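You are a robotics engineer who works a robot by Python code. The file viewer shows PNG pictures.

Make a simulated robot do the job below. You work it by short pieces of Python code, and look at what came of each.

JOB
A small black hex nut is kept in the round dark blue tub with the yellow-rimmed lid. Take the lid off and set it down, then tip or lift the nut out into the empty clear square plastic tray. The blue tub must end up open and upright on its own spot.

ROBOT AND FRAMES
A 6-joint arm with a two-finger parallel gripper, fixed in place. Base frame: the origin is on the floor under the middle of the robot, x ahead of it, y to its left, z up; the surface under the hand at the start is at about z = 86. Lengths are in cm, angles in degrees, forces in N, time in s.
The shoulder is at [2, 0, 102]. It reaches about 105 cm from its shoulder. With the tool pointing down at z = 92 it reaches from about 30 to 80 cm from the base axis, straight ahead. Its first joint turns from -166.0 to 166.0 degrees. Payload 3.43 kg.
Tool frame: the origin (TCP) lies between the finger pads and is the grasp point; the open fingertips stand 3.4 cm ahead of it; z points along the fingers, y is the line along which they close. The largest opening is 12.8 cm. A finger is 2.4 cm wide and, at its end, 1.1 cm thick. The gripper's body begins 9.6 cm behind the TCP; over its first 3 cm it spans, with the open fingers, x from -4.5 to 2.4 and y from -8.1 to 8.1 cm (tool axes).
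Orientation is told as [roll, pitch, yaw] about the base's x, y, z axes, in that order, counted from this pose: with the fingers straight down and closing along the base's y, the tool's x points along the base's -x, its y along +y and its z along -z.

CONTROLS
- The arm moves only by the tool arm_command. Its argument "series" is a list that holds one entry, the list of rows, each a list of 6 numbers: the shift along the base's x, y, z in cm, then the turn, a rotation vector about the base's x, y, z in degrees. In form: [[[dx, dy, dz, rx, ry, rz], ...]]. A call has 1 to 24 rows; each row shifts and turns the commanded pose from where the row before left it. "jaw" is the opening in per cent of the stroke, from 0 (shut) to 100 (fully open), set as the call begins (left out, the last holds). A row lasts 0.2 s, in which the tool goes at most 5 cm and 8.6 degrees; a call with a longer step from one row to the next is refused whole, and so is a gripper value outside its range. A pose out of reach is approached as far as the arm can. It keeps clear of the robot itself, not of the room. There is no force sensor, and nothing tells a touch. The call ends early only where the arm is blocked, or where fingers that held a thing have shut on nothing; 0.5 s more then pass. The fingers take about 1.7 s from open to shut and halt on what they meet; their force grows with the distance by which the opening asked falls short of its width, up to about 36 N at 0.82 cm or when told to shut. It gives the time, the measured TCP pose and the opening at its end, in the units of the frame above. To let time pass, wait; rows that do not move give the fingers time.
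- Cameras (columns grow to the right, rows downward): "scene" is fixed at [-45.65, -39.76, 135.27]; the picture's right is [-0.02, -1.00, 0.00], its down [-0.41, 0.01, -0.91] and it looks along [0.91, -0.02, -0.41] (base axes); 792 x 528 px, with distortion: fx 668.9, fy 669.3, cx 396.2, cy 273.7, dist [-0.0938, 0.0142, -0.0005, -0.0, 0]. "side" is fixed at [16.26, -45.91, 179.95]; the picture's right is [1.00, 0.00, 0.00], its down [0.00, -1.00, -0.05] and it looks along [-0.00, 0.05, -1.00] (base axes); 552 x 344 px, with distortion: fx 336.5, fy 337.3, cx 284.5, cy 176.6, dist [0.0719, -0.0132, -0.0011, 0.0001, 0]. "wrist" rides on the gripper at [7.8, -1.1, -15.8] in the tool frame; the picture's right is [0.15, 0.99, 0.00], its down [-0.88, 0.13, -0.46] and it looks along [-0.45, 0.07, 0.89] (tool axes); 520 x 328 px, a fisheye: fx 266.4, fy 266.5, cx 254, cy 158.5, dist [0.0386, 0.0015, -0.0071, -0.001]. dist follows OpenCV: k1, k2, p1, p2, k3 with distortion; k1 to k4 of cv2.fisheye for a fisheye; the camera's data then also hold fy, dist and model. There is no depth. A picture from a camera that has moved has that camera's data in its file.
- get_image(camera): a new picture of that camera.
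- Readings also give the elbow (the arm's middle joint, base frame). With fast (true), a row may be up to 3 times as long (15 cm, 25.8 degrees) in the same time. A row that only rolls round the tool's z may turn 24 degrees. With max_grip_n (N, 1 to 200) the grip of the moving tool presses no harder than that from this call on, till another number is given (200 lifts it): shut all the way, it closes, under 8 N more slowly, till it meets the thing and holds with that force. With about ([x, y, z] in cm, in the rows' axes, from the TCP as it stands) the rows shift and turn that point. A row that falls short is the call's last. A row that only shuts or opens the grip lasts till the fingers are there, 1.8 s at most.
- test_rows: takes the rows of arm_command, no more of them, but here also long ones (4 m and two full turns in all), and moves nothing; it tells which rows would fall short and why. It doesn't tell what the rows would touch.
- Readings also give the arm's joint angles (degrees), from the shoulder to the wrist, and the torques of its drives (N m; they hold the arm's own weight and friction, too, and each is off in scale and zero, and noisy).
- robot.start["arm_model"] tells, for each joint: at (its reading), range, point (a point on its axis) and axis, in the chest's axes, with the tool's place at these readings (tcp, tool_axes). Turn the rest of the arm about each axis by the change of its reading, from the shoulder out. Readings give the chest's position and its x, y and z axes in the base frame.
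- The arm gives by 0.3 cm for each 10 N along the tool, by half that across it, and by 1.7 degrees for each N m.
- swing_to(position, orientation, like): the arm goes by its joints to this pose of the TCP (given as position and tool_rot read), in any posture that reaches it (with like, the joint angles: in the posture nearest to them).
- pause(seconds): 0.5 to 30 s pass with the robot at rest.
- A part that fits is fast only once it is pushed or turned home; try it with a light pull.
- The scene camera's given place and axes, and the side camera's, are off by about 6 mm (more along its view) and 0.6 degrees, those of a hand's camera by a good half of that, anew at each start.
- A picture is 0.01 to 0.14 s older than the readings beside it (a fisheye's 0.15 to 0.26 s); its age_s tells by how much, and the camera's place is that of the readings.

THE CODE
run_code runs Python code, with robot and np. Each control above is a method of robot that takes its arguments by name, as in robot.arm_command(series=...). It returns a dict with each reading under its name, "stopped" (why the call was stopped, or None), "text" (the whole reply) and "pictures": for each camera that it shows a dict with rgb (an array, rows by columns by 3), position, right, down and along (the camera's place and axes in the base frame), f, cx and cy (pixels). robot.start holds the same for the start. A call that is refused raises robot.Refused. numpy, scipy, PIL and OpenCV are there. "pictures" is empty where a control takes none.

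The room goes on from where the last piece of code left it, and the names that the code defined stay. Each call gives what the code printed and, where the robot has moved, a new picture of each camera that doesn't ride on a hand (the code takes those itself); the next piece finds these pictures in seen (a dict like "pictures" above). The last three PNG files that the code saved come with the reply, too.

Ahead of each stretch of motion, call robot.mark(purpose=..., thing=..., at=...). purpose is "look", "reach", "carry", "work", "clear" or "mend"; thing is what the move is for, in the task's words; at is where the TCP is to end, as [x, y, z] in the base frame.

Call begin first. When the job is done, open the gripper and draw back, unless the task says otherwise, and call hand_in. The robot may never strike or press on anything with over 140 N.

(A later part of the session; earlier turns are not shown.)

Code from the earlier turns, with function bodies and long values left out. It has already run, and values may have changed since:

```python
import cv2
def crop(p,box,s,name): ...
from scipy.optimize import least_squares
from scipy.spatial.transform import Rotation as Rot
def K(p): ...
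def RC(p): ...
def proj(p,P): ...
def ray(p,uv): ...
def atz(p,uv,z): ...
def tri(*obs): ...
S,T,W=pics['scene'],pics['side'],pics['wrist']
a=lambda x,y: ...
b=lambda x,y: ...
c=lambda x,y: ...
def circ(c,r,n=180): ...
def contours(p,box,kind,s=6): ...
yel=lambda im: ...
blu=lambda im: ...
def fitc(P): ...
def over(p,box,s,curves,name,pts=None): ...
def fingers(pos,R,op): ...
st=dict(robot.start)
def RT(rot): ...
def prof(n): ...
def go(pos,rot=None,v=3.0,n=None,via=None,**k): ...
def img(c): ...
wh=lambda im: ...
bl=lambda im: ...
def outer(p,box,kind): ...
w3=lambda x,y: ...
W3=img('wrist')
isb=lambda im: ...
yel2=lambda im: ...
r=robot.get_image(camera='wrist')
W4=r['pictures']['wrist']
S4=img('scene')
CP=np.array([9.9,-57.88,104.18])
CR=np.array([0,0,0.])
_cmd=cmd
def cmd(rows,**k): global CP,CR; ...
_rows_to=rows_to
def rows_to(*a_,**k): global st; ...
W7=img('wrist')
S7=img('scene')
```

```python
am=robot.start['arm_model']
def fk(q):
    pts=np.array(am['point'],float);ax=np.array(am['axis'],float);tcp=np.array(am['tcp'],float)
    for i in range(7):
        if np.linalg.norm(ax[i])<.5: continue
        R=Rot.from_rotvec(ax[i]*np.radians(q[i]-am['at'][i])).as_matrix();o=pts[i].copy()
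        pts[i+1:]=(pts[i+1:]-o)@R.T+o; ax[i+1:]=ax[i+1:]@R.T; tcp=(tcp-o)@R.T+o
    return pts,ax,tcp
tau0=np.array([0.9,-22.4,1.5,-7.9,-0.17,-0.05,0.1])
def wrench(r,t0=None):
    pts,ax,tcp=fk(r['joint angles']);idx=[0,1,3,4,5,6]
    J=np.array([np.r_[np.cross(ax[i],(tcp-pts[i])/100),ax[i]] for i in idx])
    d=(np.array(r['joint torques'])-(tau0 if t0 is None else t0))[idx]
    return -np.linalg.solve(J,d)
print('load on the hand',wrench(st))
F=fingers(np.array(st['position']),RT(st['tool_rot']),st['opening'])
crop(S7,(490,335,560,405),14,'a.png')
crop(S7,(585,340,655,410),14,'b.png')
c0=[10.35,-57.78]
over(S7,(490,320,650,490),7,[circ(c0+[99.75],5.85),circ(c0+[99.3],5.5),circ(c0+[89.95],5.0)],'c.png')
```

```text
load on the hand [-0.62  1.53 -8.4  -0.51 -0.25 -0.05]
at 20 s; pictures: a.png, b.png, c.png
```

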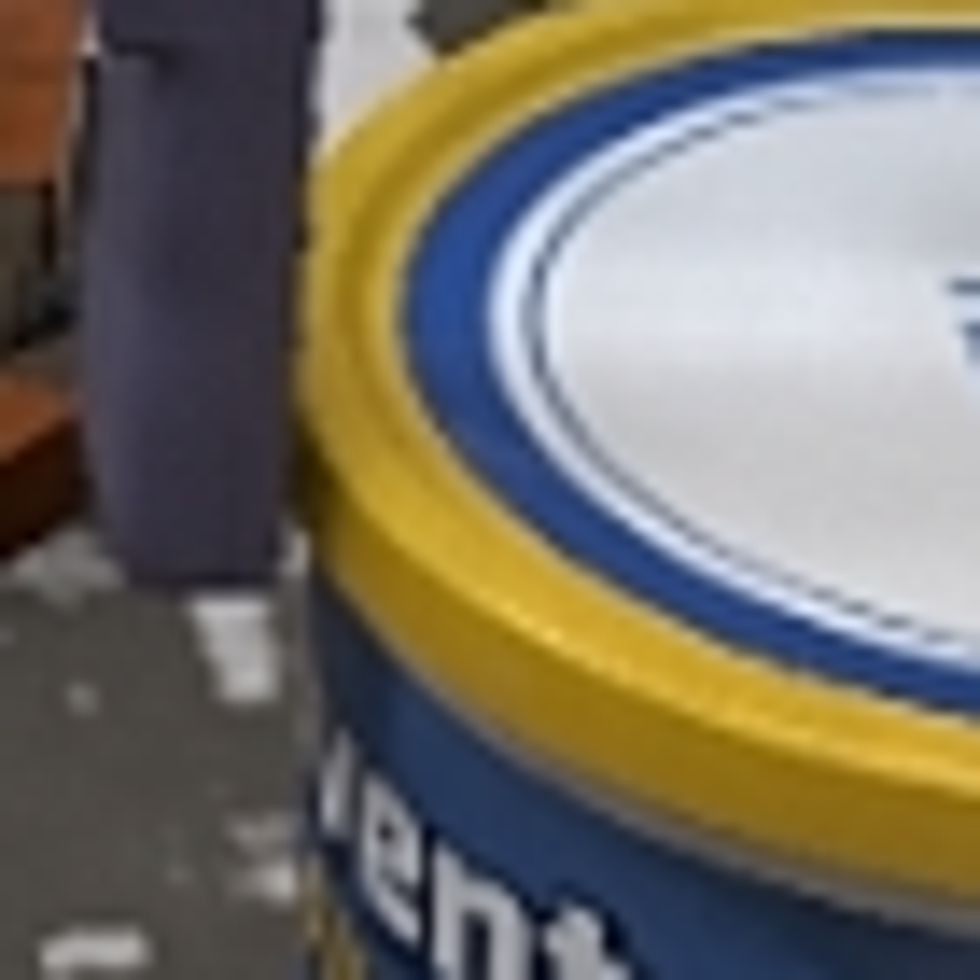

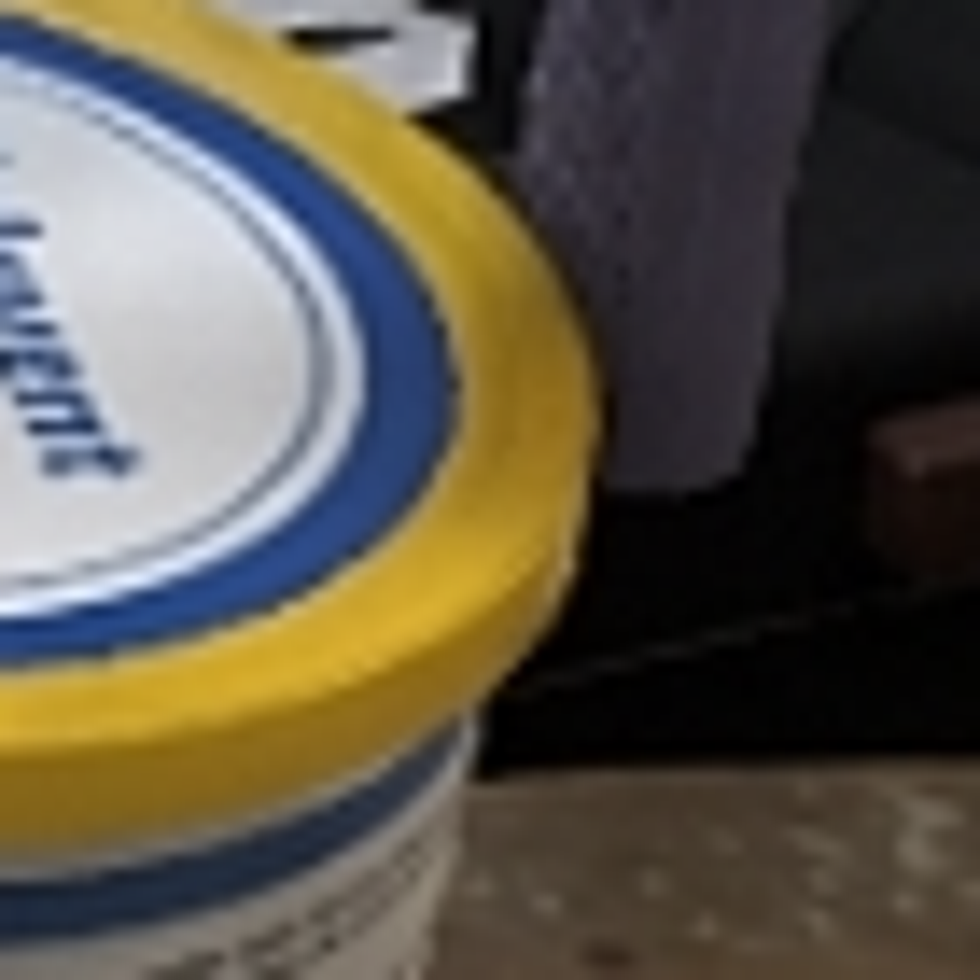

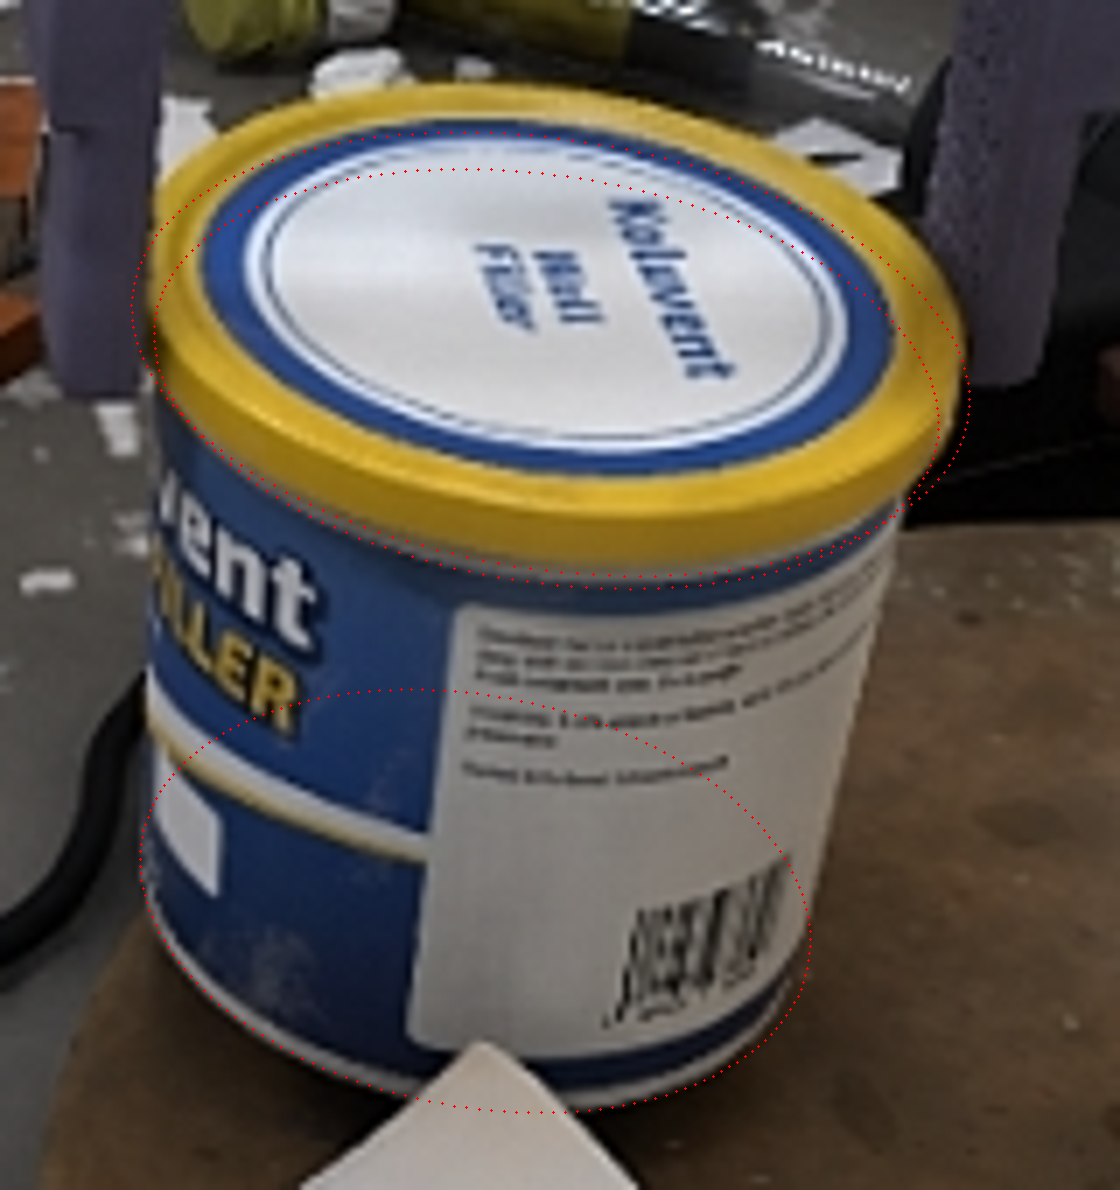

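```python
robot.mark(purpose='work',thing='yellow-rimmed lid',at=[9.95,-58.2,100.4])
r1=rows_to([9.95,-58.4,100.75],n=5,via=[[10.0,-58.35,101.9]])
s=np.diff(prof(5))
r2=np.outer(s,[0,0.2,-0.35,4,0,0]).tolist()
cmd(r1+r2)
print(wrench(st))
W8=img('wrist');S8=img('scene')
over(W8,(120,20,400,220),4,[],'a.png')
over(S8,(480,300,660,510),5,fingers(np.array(st['position']),RT(st['tool_rot']),st['opening']),'b.png')
```

```text
{'stopped': None, 'clock': 22.5, 'position': [9.87, -58.44, 101.01], 'tool_rot': [3.1, -0.1, -0.1], 'opening': 11.69, 'joint angles': [82.4, 26.0, 0.0, 83.7, 0.4, 73.3, -82.5], 'joint torques': [1.04, -20.06, 1.66, -5.69, 0.25, 0.56, 0.03]}
[ 0.56 -1.8   3.62 -0.26  0.52 -0.04]
at 23 s; pictures: scene, side, a.png, b.png
```

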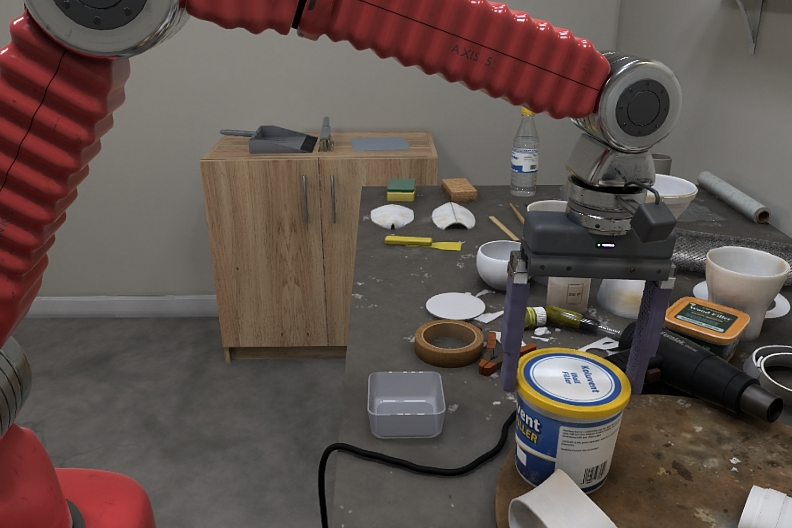

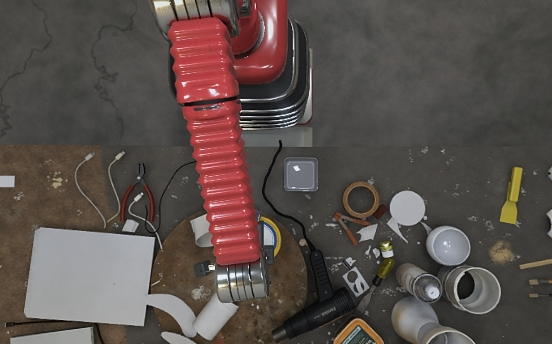

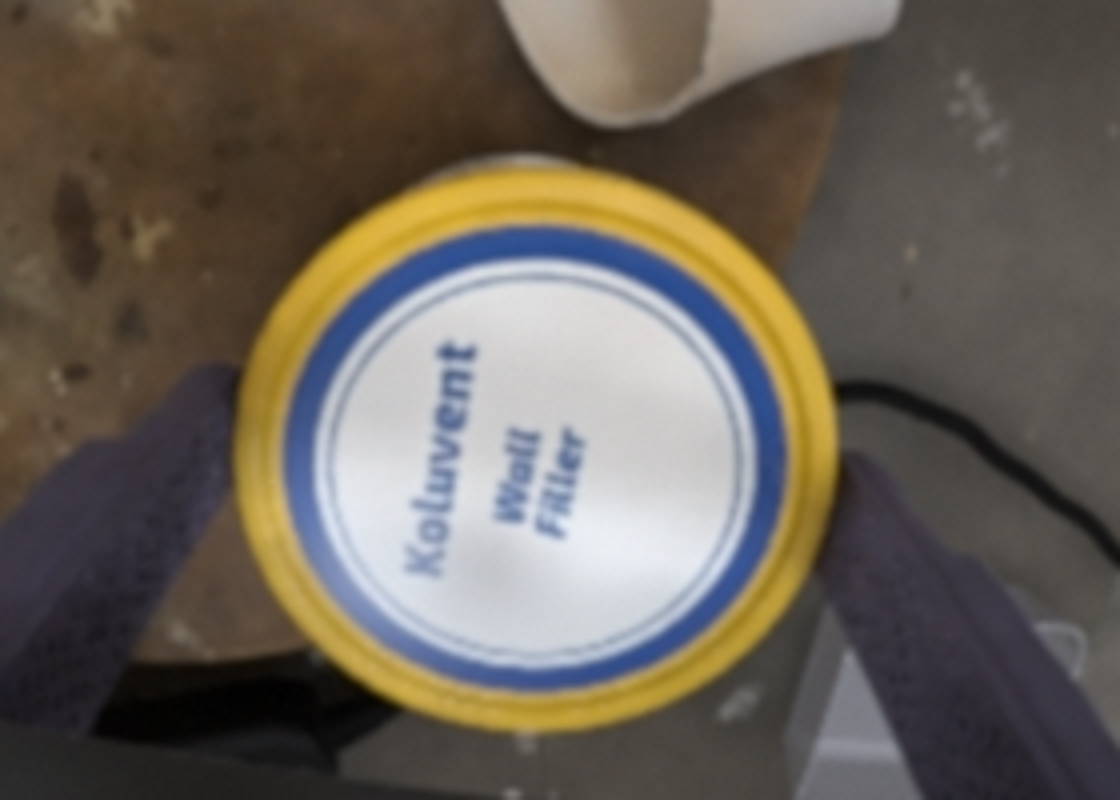

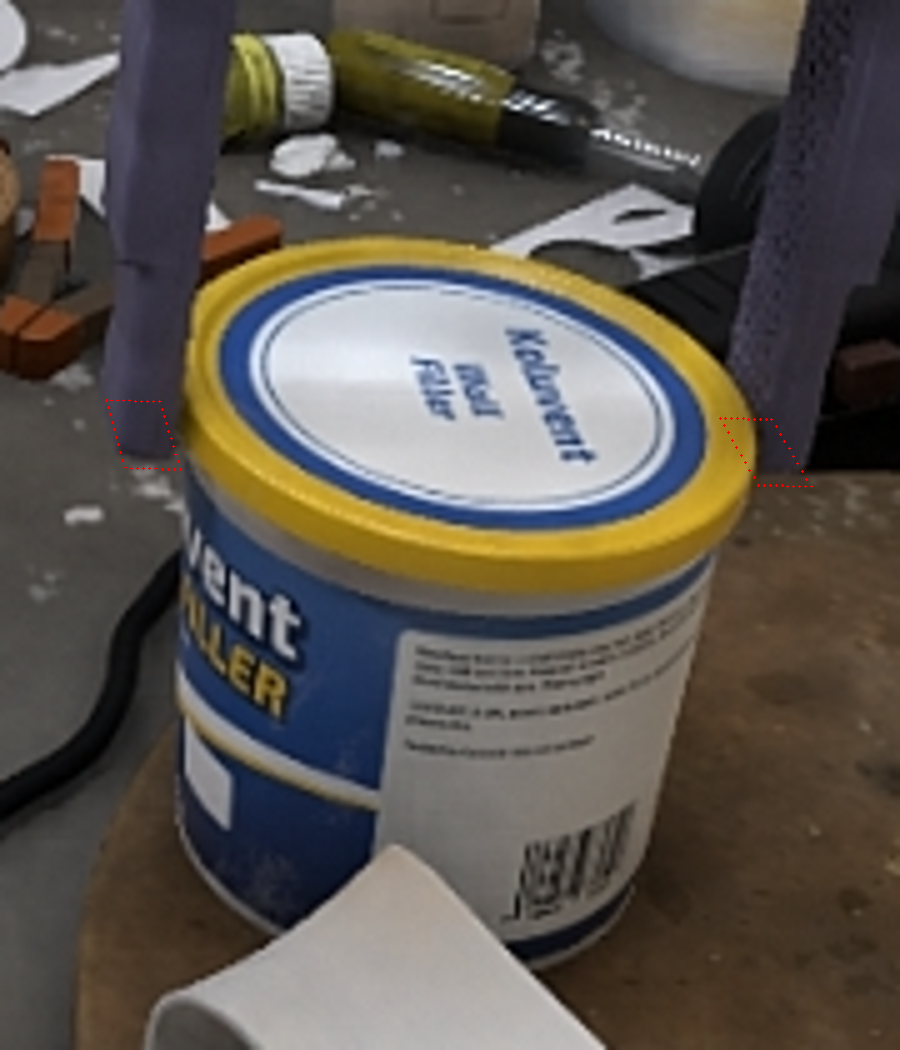

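```python
robot.mark(purpose='work',thing='yellow-rimmed lid',at=[9.95,-58.8,103.0])
rows=[[0,-.05,.06,.6,0,0],[0,-.1,.12,1.1,0,0],[0,-.1,.16,1.1,0,0],[0,-.08,.3,.5,0,0],[0,-.08,.5,0,0,0],[0,-.08,.65,0,0,0],[0,-.07,.55,0,0,0],[0,-.03,.26,0,0,0]]
cmd(rows)
print(wrench(st))
W9=img('wrist');S9=img('scene')
over(W9,(120,20,400,220),4,[],'a.png')
over(S9,(480,300,660,510),5,[],'b.png')
```

```text
{'stopped': None, 'clock': 24.4, 'position': [9.93, -58.85, 103.03], 'tool_rot': [7.3, -0.2, -0.1], 'opening': 11.69, 'joint angles': [82.7, 28.8, 0.0, 76.7, 1.1, 81.7, -82.8], 'joint torques': [0.57, -24.3, 1.41, -8.25, -0.29, 0.19, 0.11]}
[-0.09 -3.33 -2.05  0.67 -0.18 -0.01]
at 24 s; pictures: scene, side, a.png, b.png
```

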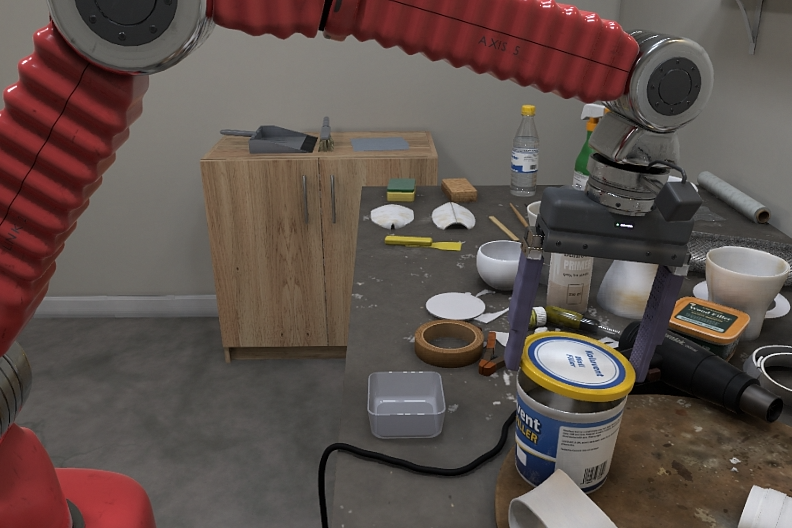

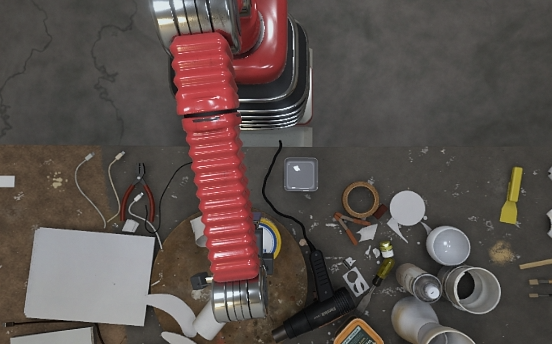

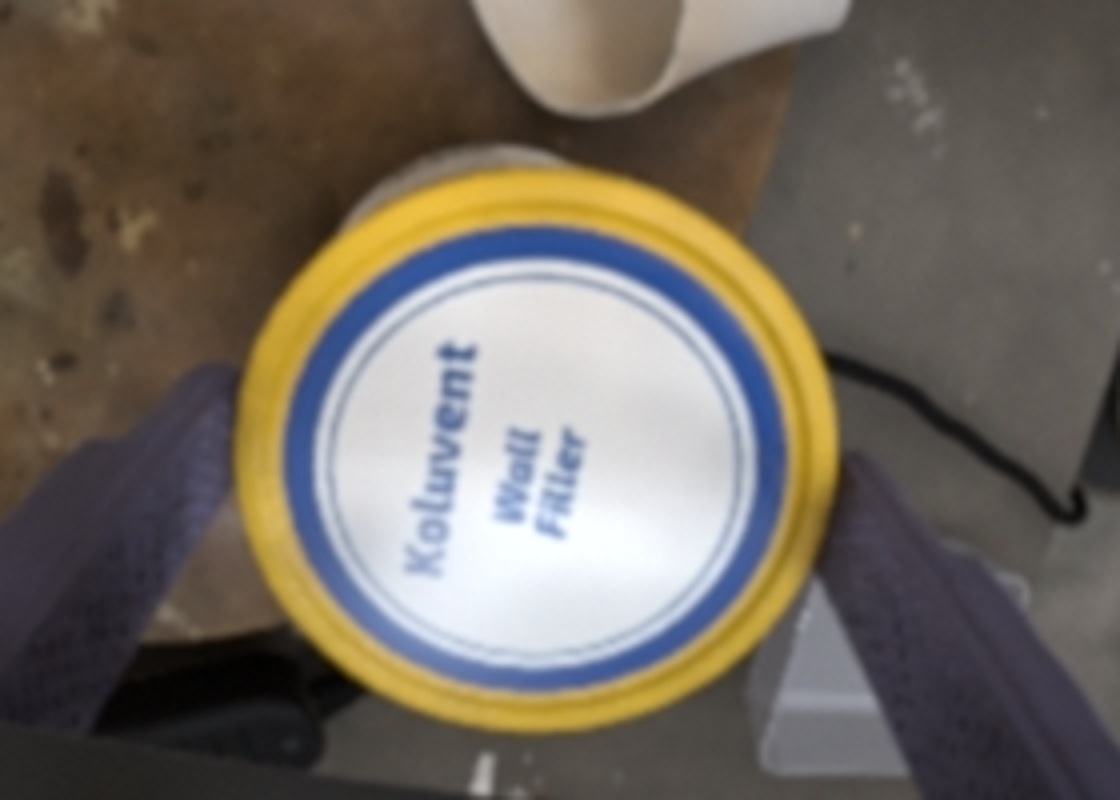

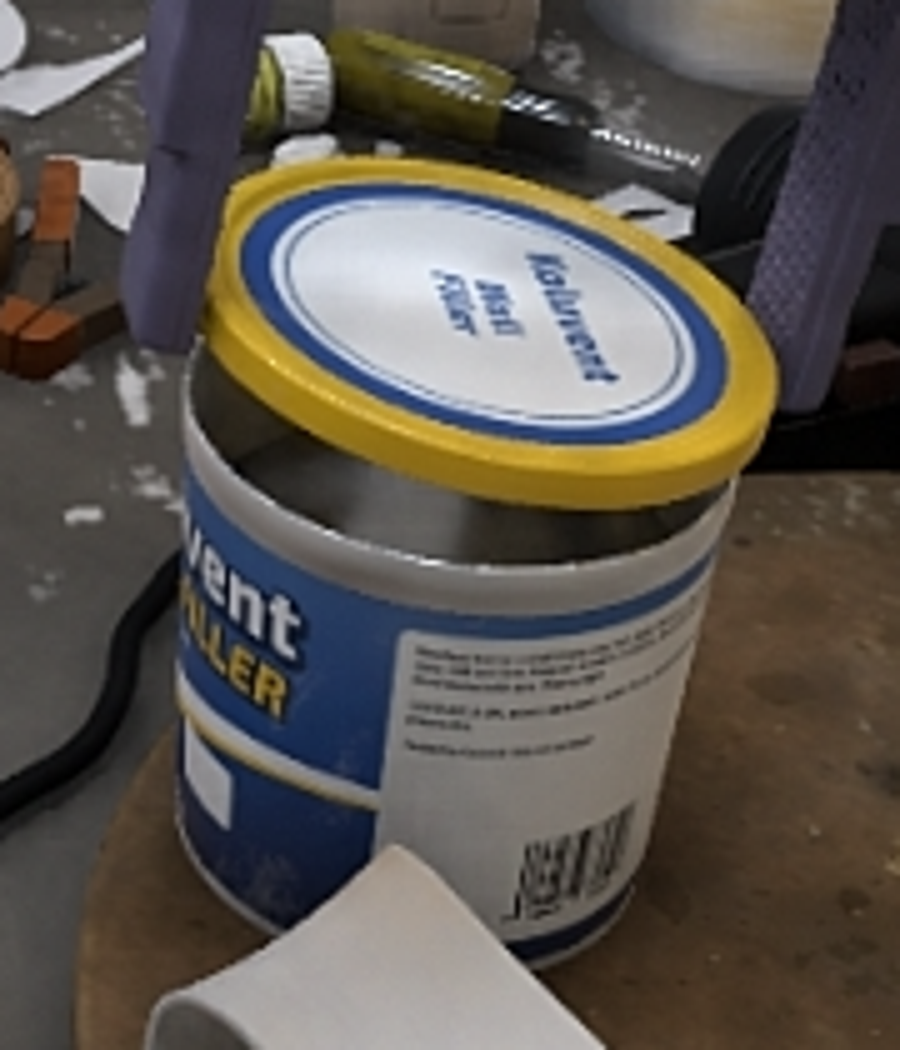

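```python
robot.mark(purpose='carry',thing='yellow-rimmed lid',at=[3.3,-41.8,89.45])
rows=rows_to([3.3,-41.8,89.45],[0,0,0],n=20,via=[[9.7,-58.2,107],[4.5,-44.5,106.5],[3.3,-41.8,102],[3.3,-41.8,96]])
X=CP+np.cumsum(np.array(rows)[:,:3],axis=0);print(X)
t=robot.test_rows(series=[rows])['text'];print(t)
if 'every row' in t:
    cmd(rows)
W10=img('wrist');S10=img('scene');T10=img('side')
over(W10,(0,0,520,328),3,[],'a.png')
over(S10,(320,330,660,528),4,fingers(np.array(st['position']),RT(st['tool_rot']),st['opening']),'b.png')
crop(T10,(210,190,310,290),10,'c.png')
```

```text
[[  9.94 -58.76 103.21]
 [  9.9  -58.67 103.84]
 [  9.81 -58.46 104.85]
 [  9.51 -57.68 105.96]
 [  8.91 -56.12 106.53]
 [  8.18 -54.2  106.74]
 [  7.36 -52.03 106.77]
 [  6.47 -49.68 106.65]
 [  5.53 -47.23 106.33]
 [  4.58 -44.8  105.6 ]
 [  3.8  -42.93 103.87]
 [  3.41 -42.04 101.42]
 [  3.3  -41.8   98.92]
 [  3.3  -41.8   96.6 ]
 [  3.3  -41.8   94.53]
 [  3.3  -41.8   92.76]
 [  3.3  -41.8   91.34]
 [  3.3  -41.8   90.3 ]
 [  3.3  -41.8   89.66]
 [  3.3  -41.8   89.45]]
every row is in reach
{'stopped': None, 'clock': 28.7, 'position': [3.46, -41.71, 89.49], 'tool_rot': [0.1, -0.2, -0.1], 'opening': 11.69, 'joint angles': [88.1, 10.0, 0.0, 125.5, 0.2, 44.5, -88.2], 'joint torques': [0.71, -15.48, 1.37, -5.83, -0.23, -0.04, 0.09]}
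at 29 s; pictures: scene, side, a.png, b.png, c.png
```

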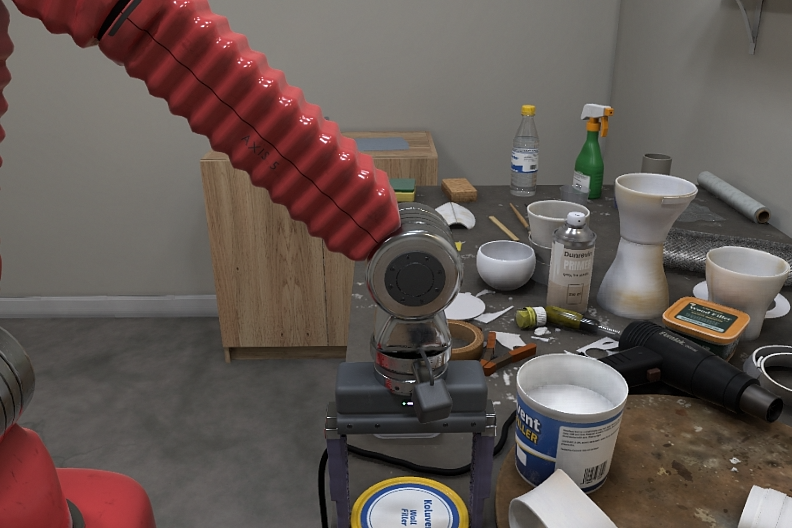

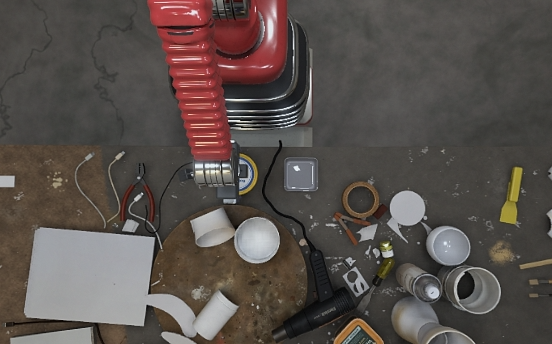

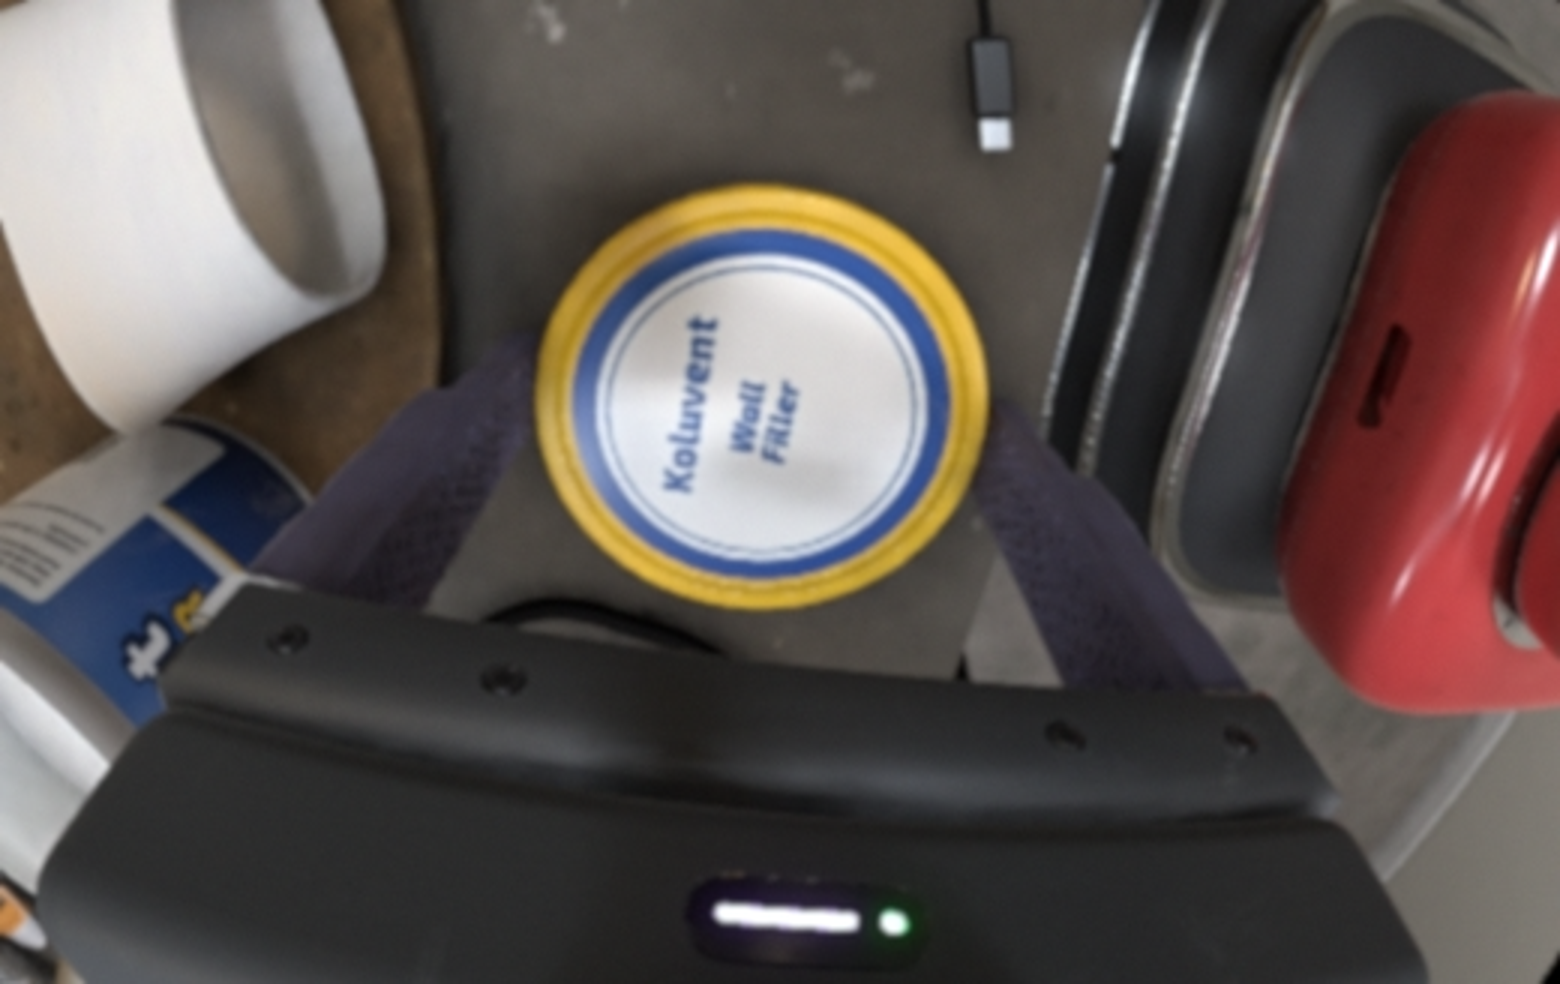

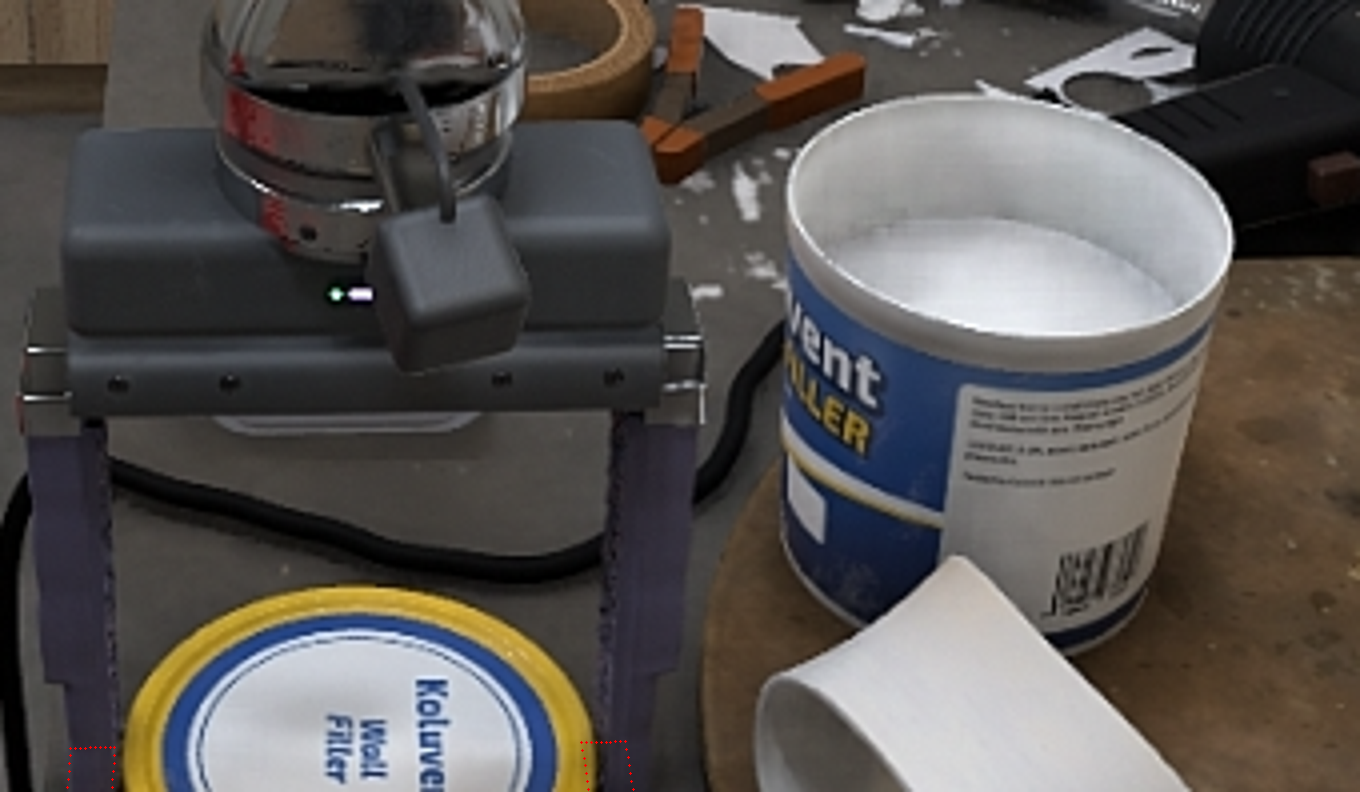

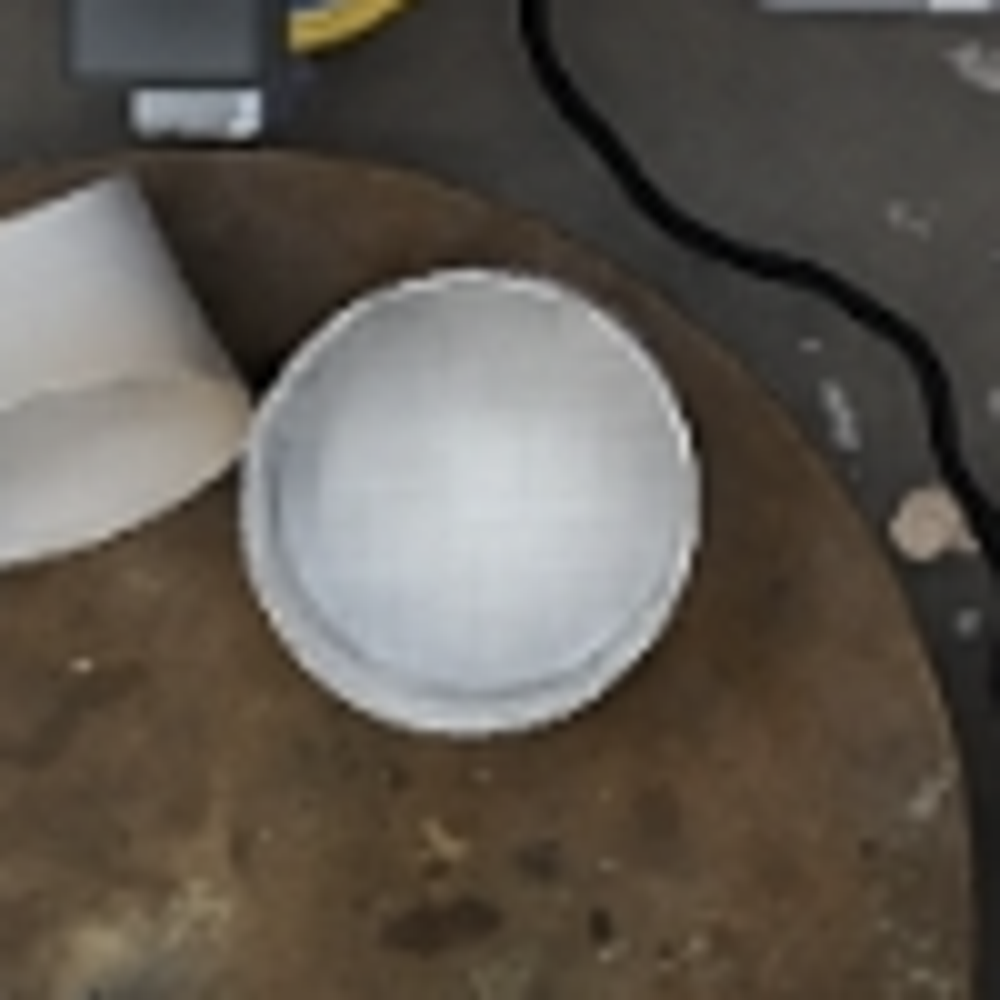

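```python
def avg(c,n=6):
    ps=[img(c) for _ in range(n)];p=dict(ps[0]);p['rgb']=np.mean([q['rgb'] for q in ps],axis=0).round().astype(np.uint8);return p
Ta=avg('side');Sa=avg('scene')
crop(Ta,(228,210,288,270),16,'a.png')
over(Sa,(505,340,640,440),9,[circ([9.95,-58.35,98.55],5.55,60),circ([9.95,-58.35,94.6],5.2,60)],'b.png')
crop(Sa,(480,90,792,400),4,'c.png')
```

```text
at 29 s; pictures: a.png, b.png, c.png
```

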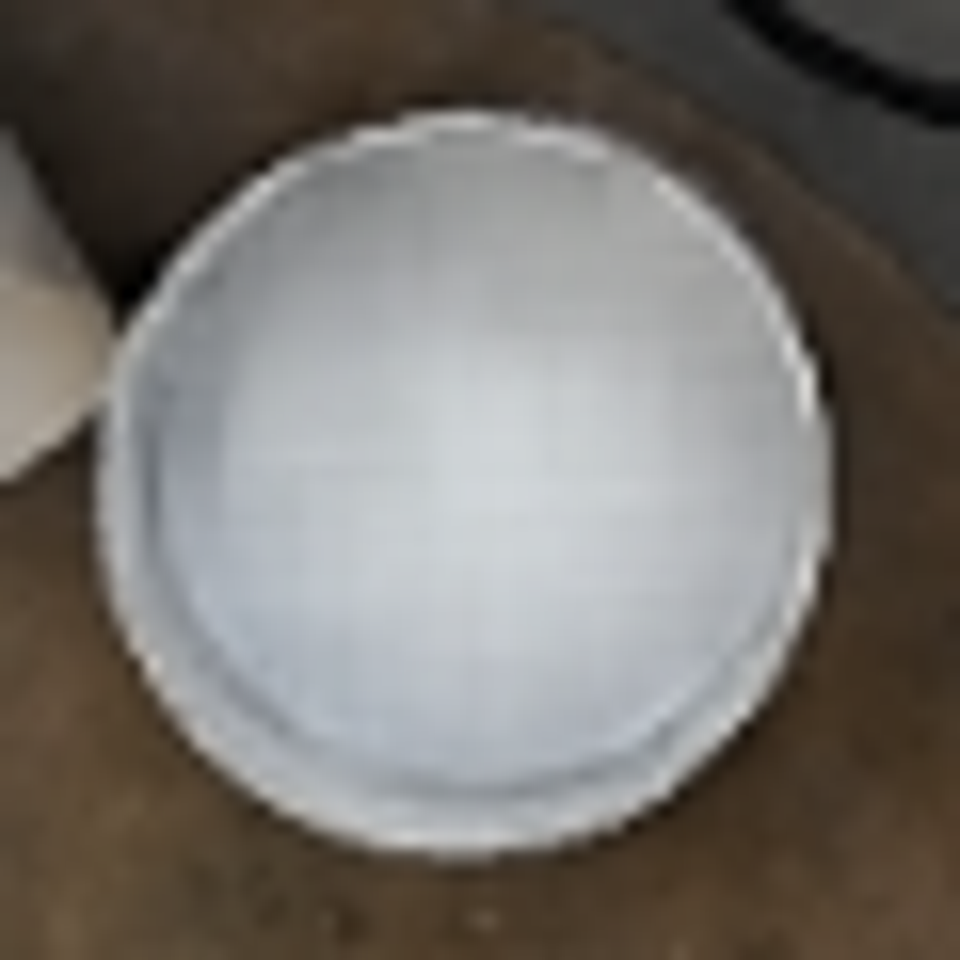

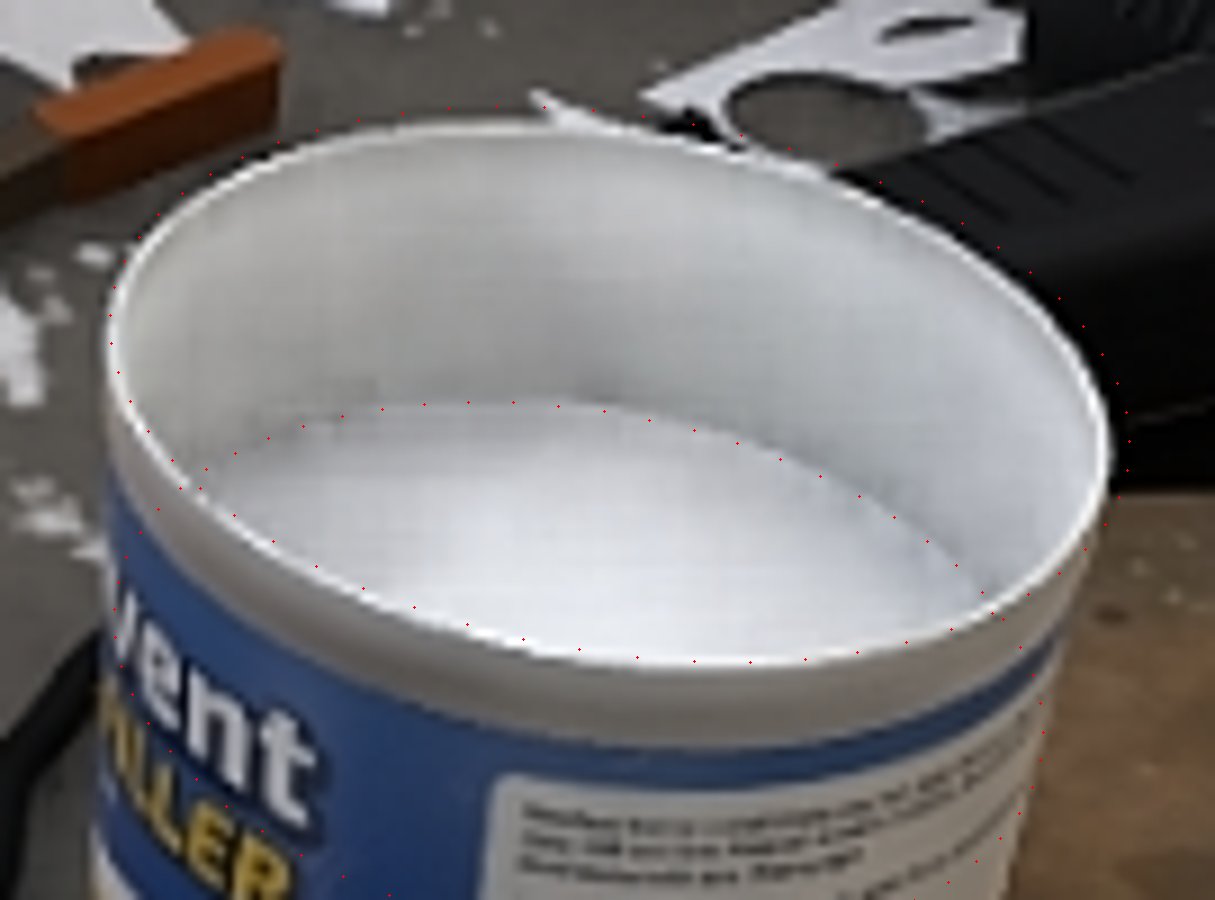

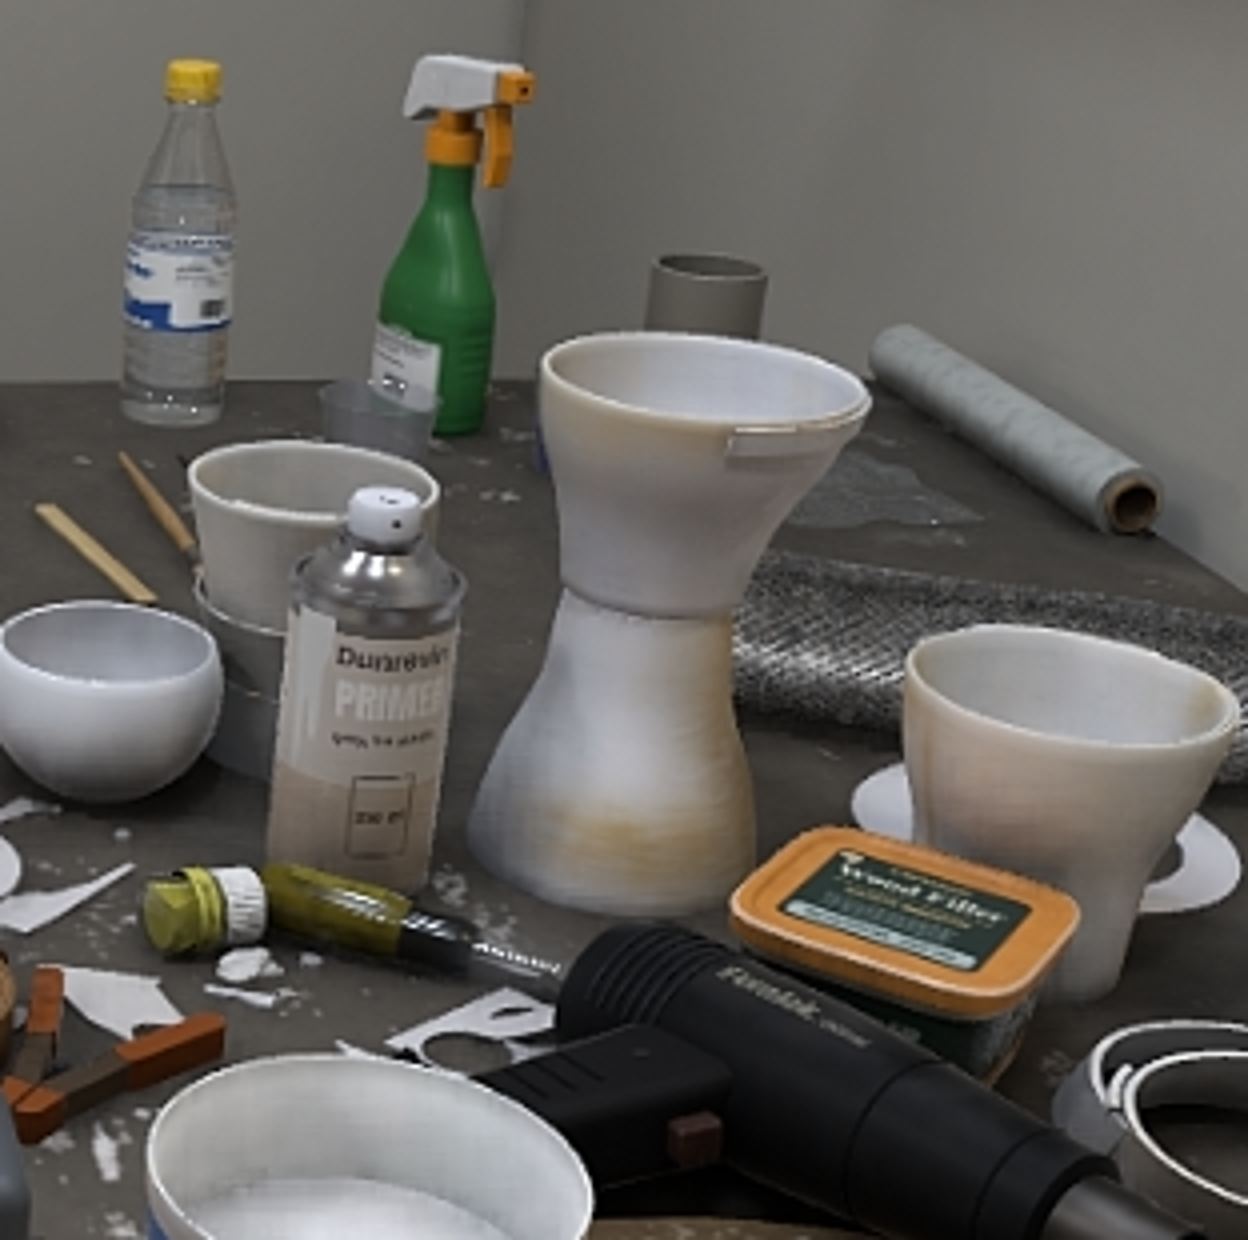

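```python
def dif(p,q,box,s,name):
    A=cv2.GaussianBlur(p['rgb'].astype(np.float32),(0,0),.8);B=cv2.GaussianBlur(q['rgb'].astype(np.float32),(0,0),.8)
    g=np.median((A+5)/(B+5),axis=(0,1));D=np.clip(128+4*(B*g-A),0,255).astype(np.uint8)
    crop({'rgb':D},box,s,name)
dif(T,Ta,(150,130,390,330),5,'a.png')
crop({'rgb':(255*(S9['rgb']/255.)**.5).astype(np.uint8)},(505,350,640,430),9,'b.png')
# tub's place
def ell(p,pts,z): return fitc(atz(p,pts,z))
s9=lambda x,y:(505+(x+.5)/9-.5,340+(y+.5)/9-.5)
rim=[s9(*u) for u in [(112,335),(140,250),(250,168),(400,128),(520,122),(700,140),(900,212),(1050,325),(1103,440),(1075,540),(950,628),(740,665),(520,645),(330,572),(180,462)]]
for z in (98.3,98.5,98.7): print(z,ell(Sa,rim,z))
# tray from the scene camera
for z in (90.0,90.3):
    print(atz(S,[a(260,288),a(265,457),a(112,370),a(416,370)],z))
w4=lambda x,y:(120+(x+.5)/4-.5,20+(y+.5)/4-.5)
print('tray corner',tri((S,a(118,450)),(W4,w4(1055,602))),tri((S,a(400,293)),(W3,w4(790,772))))
def ik(pos,rot,q0):
    Rt=RT(rot);idx=[0,1,3,4,5,6]
    def full(x):
        q=np.zeros(7);q[idx]=x;return q
    def f(x):
        q=full(x);pts,ax,tcp=fk(q);R=np.array(am['tool_axes']).T
        for i in idx: R=Rot.from_rotvec(ax[i]*np.radians(q[i]-am['at'][i])).as_matrix()@R
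        return np.r_[tcp+[.08,.02,101.81]-pos,30*Rot.from_matrix(R@Rt.T).as_rotvec()]
    s=least_squares(f,np.array(q0,float)[idx]);q=full(s.x)
    return q,s.cost,fk(q)[0][5]+[0,0,101.8]
q=st['joint angles']
for pos,rot in [([3.3,-41.8,103],[0,0,0]),([14,-58.35,103],[0,55,0]),([10.9,-58.35,92.3],[0,55,0]),([20,-48,99],[0,40,0]),([28,-42.3,99],[0,0,0]),([28,-42.3,99],[0,-35,0]),([24.5,-42.3,100.3],[0,-65,0]),([22,-42.3,100.5],[0,-85,0])]:
    q,cst,wc=ik(np.array(pos,float),rot,q);print(pos,rot,q,round(cst,4),wc)
```

```text
98.3 (array([ 10.15, -58.34]), np.float64(5.423), np.float64(0.043))
98.5 (array([  9.84, -58.24]), np.float64(5.393), np.float64(0.043))
98.7 (array([  9.54, -58.14]), np.float64(5.364), np.float64(0.043))
[[ 25.31 -42.08  90.  ]
 [ 16.48 -41.96  90.  ]
 [ 20.88 -37.55  90.  ]
 [ 20.71 -46.58  90.  ]]
[[ 24.83 -42.06  90.3 ]
 [ 16.07 -41.95  90.3 ]
 [ 20.44 -37.57  90.3 ]
 [ 20.27 -46.54  90.3 ]]
tray corner (array([ 17.15, -37.98,  89.51]), [np.float64(0.3037657646171051), np.float64(0.30376576461709803)]) (array([ 24.87, -46.39,  90.08]), [np.float64(0.045344009430152314), np.float64(0.04534400943017048)])
[3.3, -41.8, 103] [0, 0, 0] [ 88.29  -0.19   0.   115.73  -0.02  64.46 -88.28] 0.0 [  3.22 -41.81 128.09]
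[14, -58.35, 103] [0, 55, 0] [ 60.88  39.64   0.    74.39 -46.22  97.51 -53.59] 0.0 [ 34.48 -58.37 117.39]
[10.9, -58.35, 92.3] [0, 55, 0] [ 63.26  44.55   0.    82.25 -47.1   87.24 -45.72] 0.0 [ 31.38 -58.37 106.68]
[20, -48, 99] [0, 40, 0] [ 54.63  28.07   0.    92.53 -31.71  86.01 -44.71] 0.0 [ 36.06 -48.02 118.22]
[28, -42.3, 99] [0, 0, 0] [ 58.48  12.51   0.   106.36  -0.02  61.14 -58.47] 0.0 [ 27.92 -42.32 124.09]
[28, -42.3, 99] [0, -35, 0] [  74.73    8.08    0.    119.42   44.74   51.79 -103.08] 0.0 [ 13.52 -42.31 119.55]
[24.5, -42.3, 100.3] [0, -65, 0] [  90.41   14.5     0.    126.35   73.28   71.11 -138.13] 0.0 [  1.67 -42.31 110.9 ]
[22, -42.3, 100.5] [0, -85, 0] [  96.82   24.92    0.    127.41   81.63   88.71 -152.53] 0.0 [ -3.08 -42.31 102.68]
at 29 s; pictures: a.png, b.png
```

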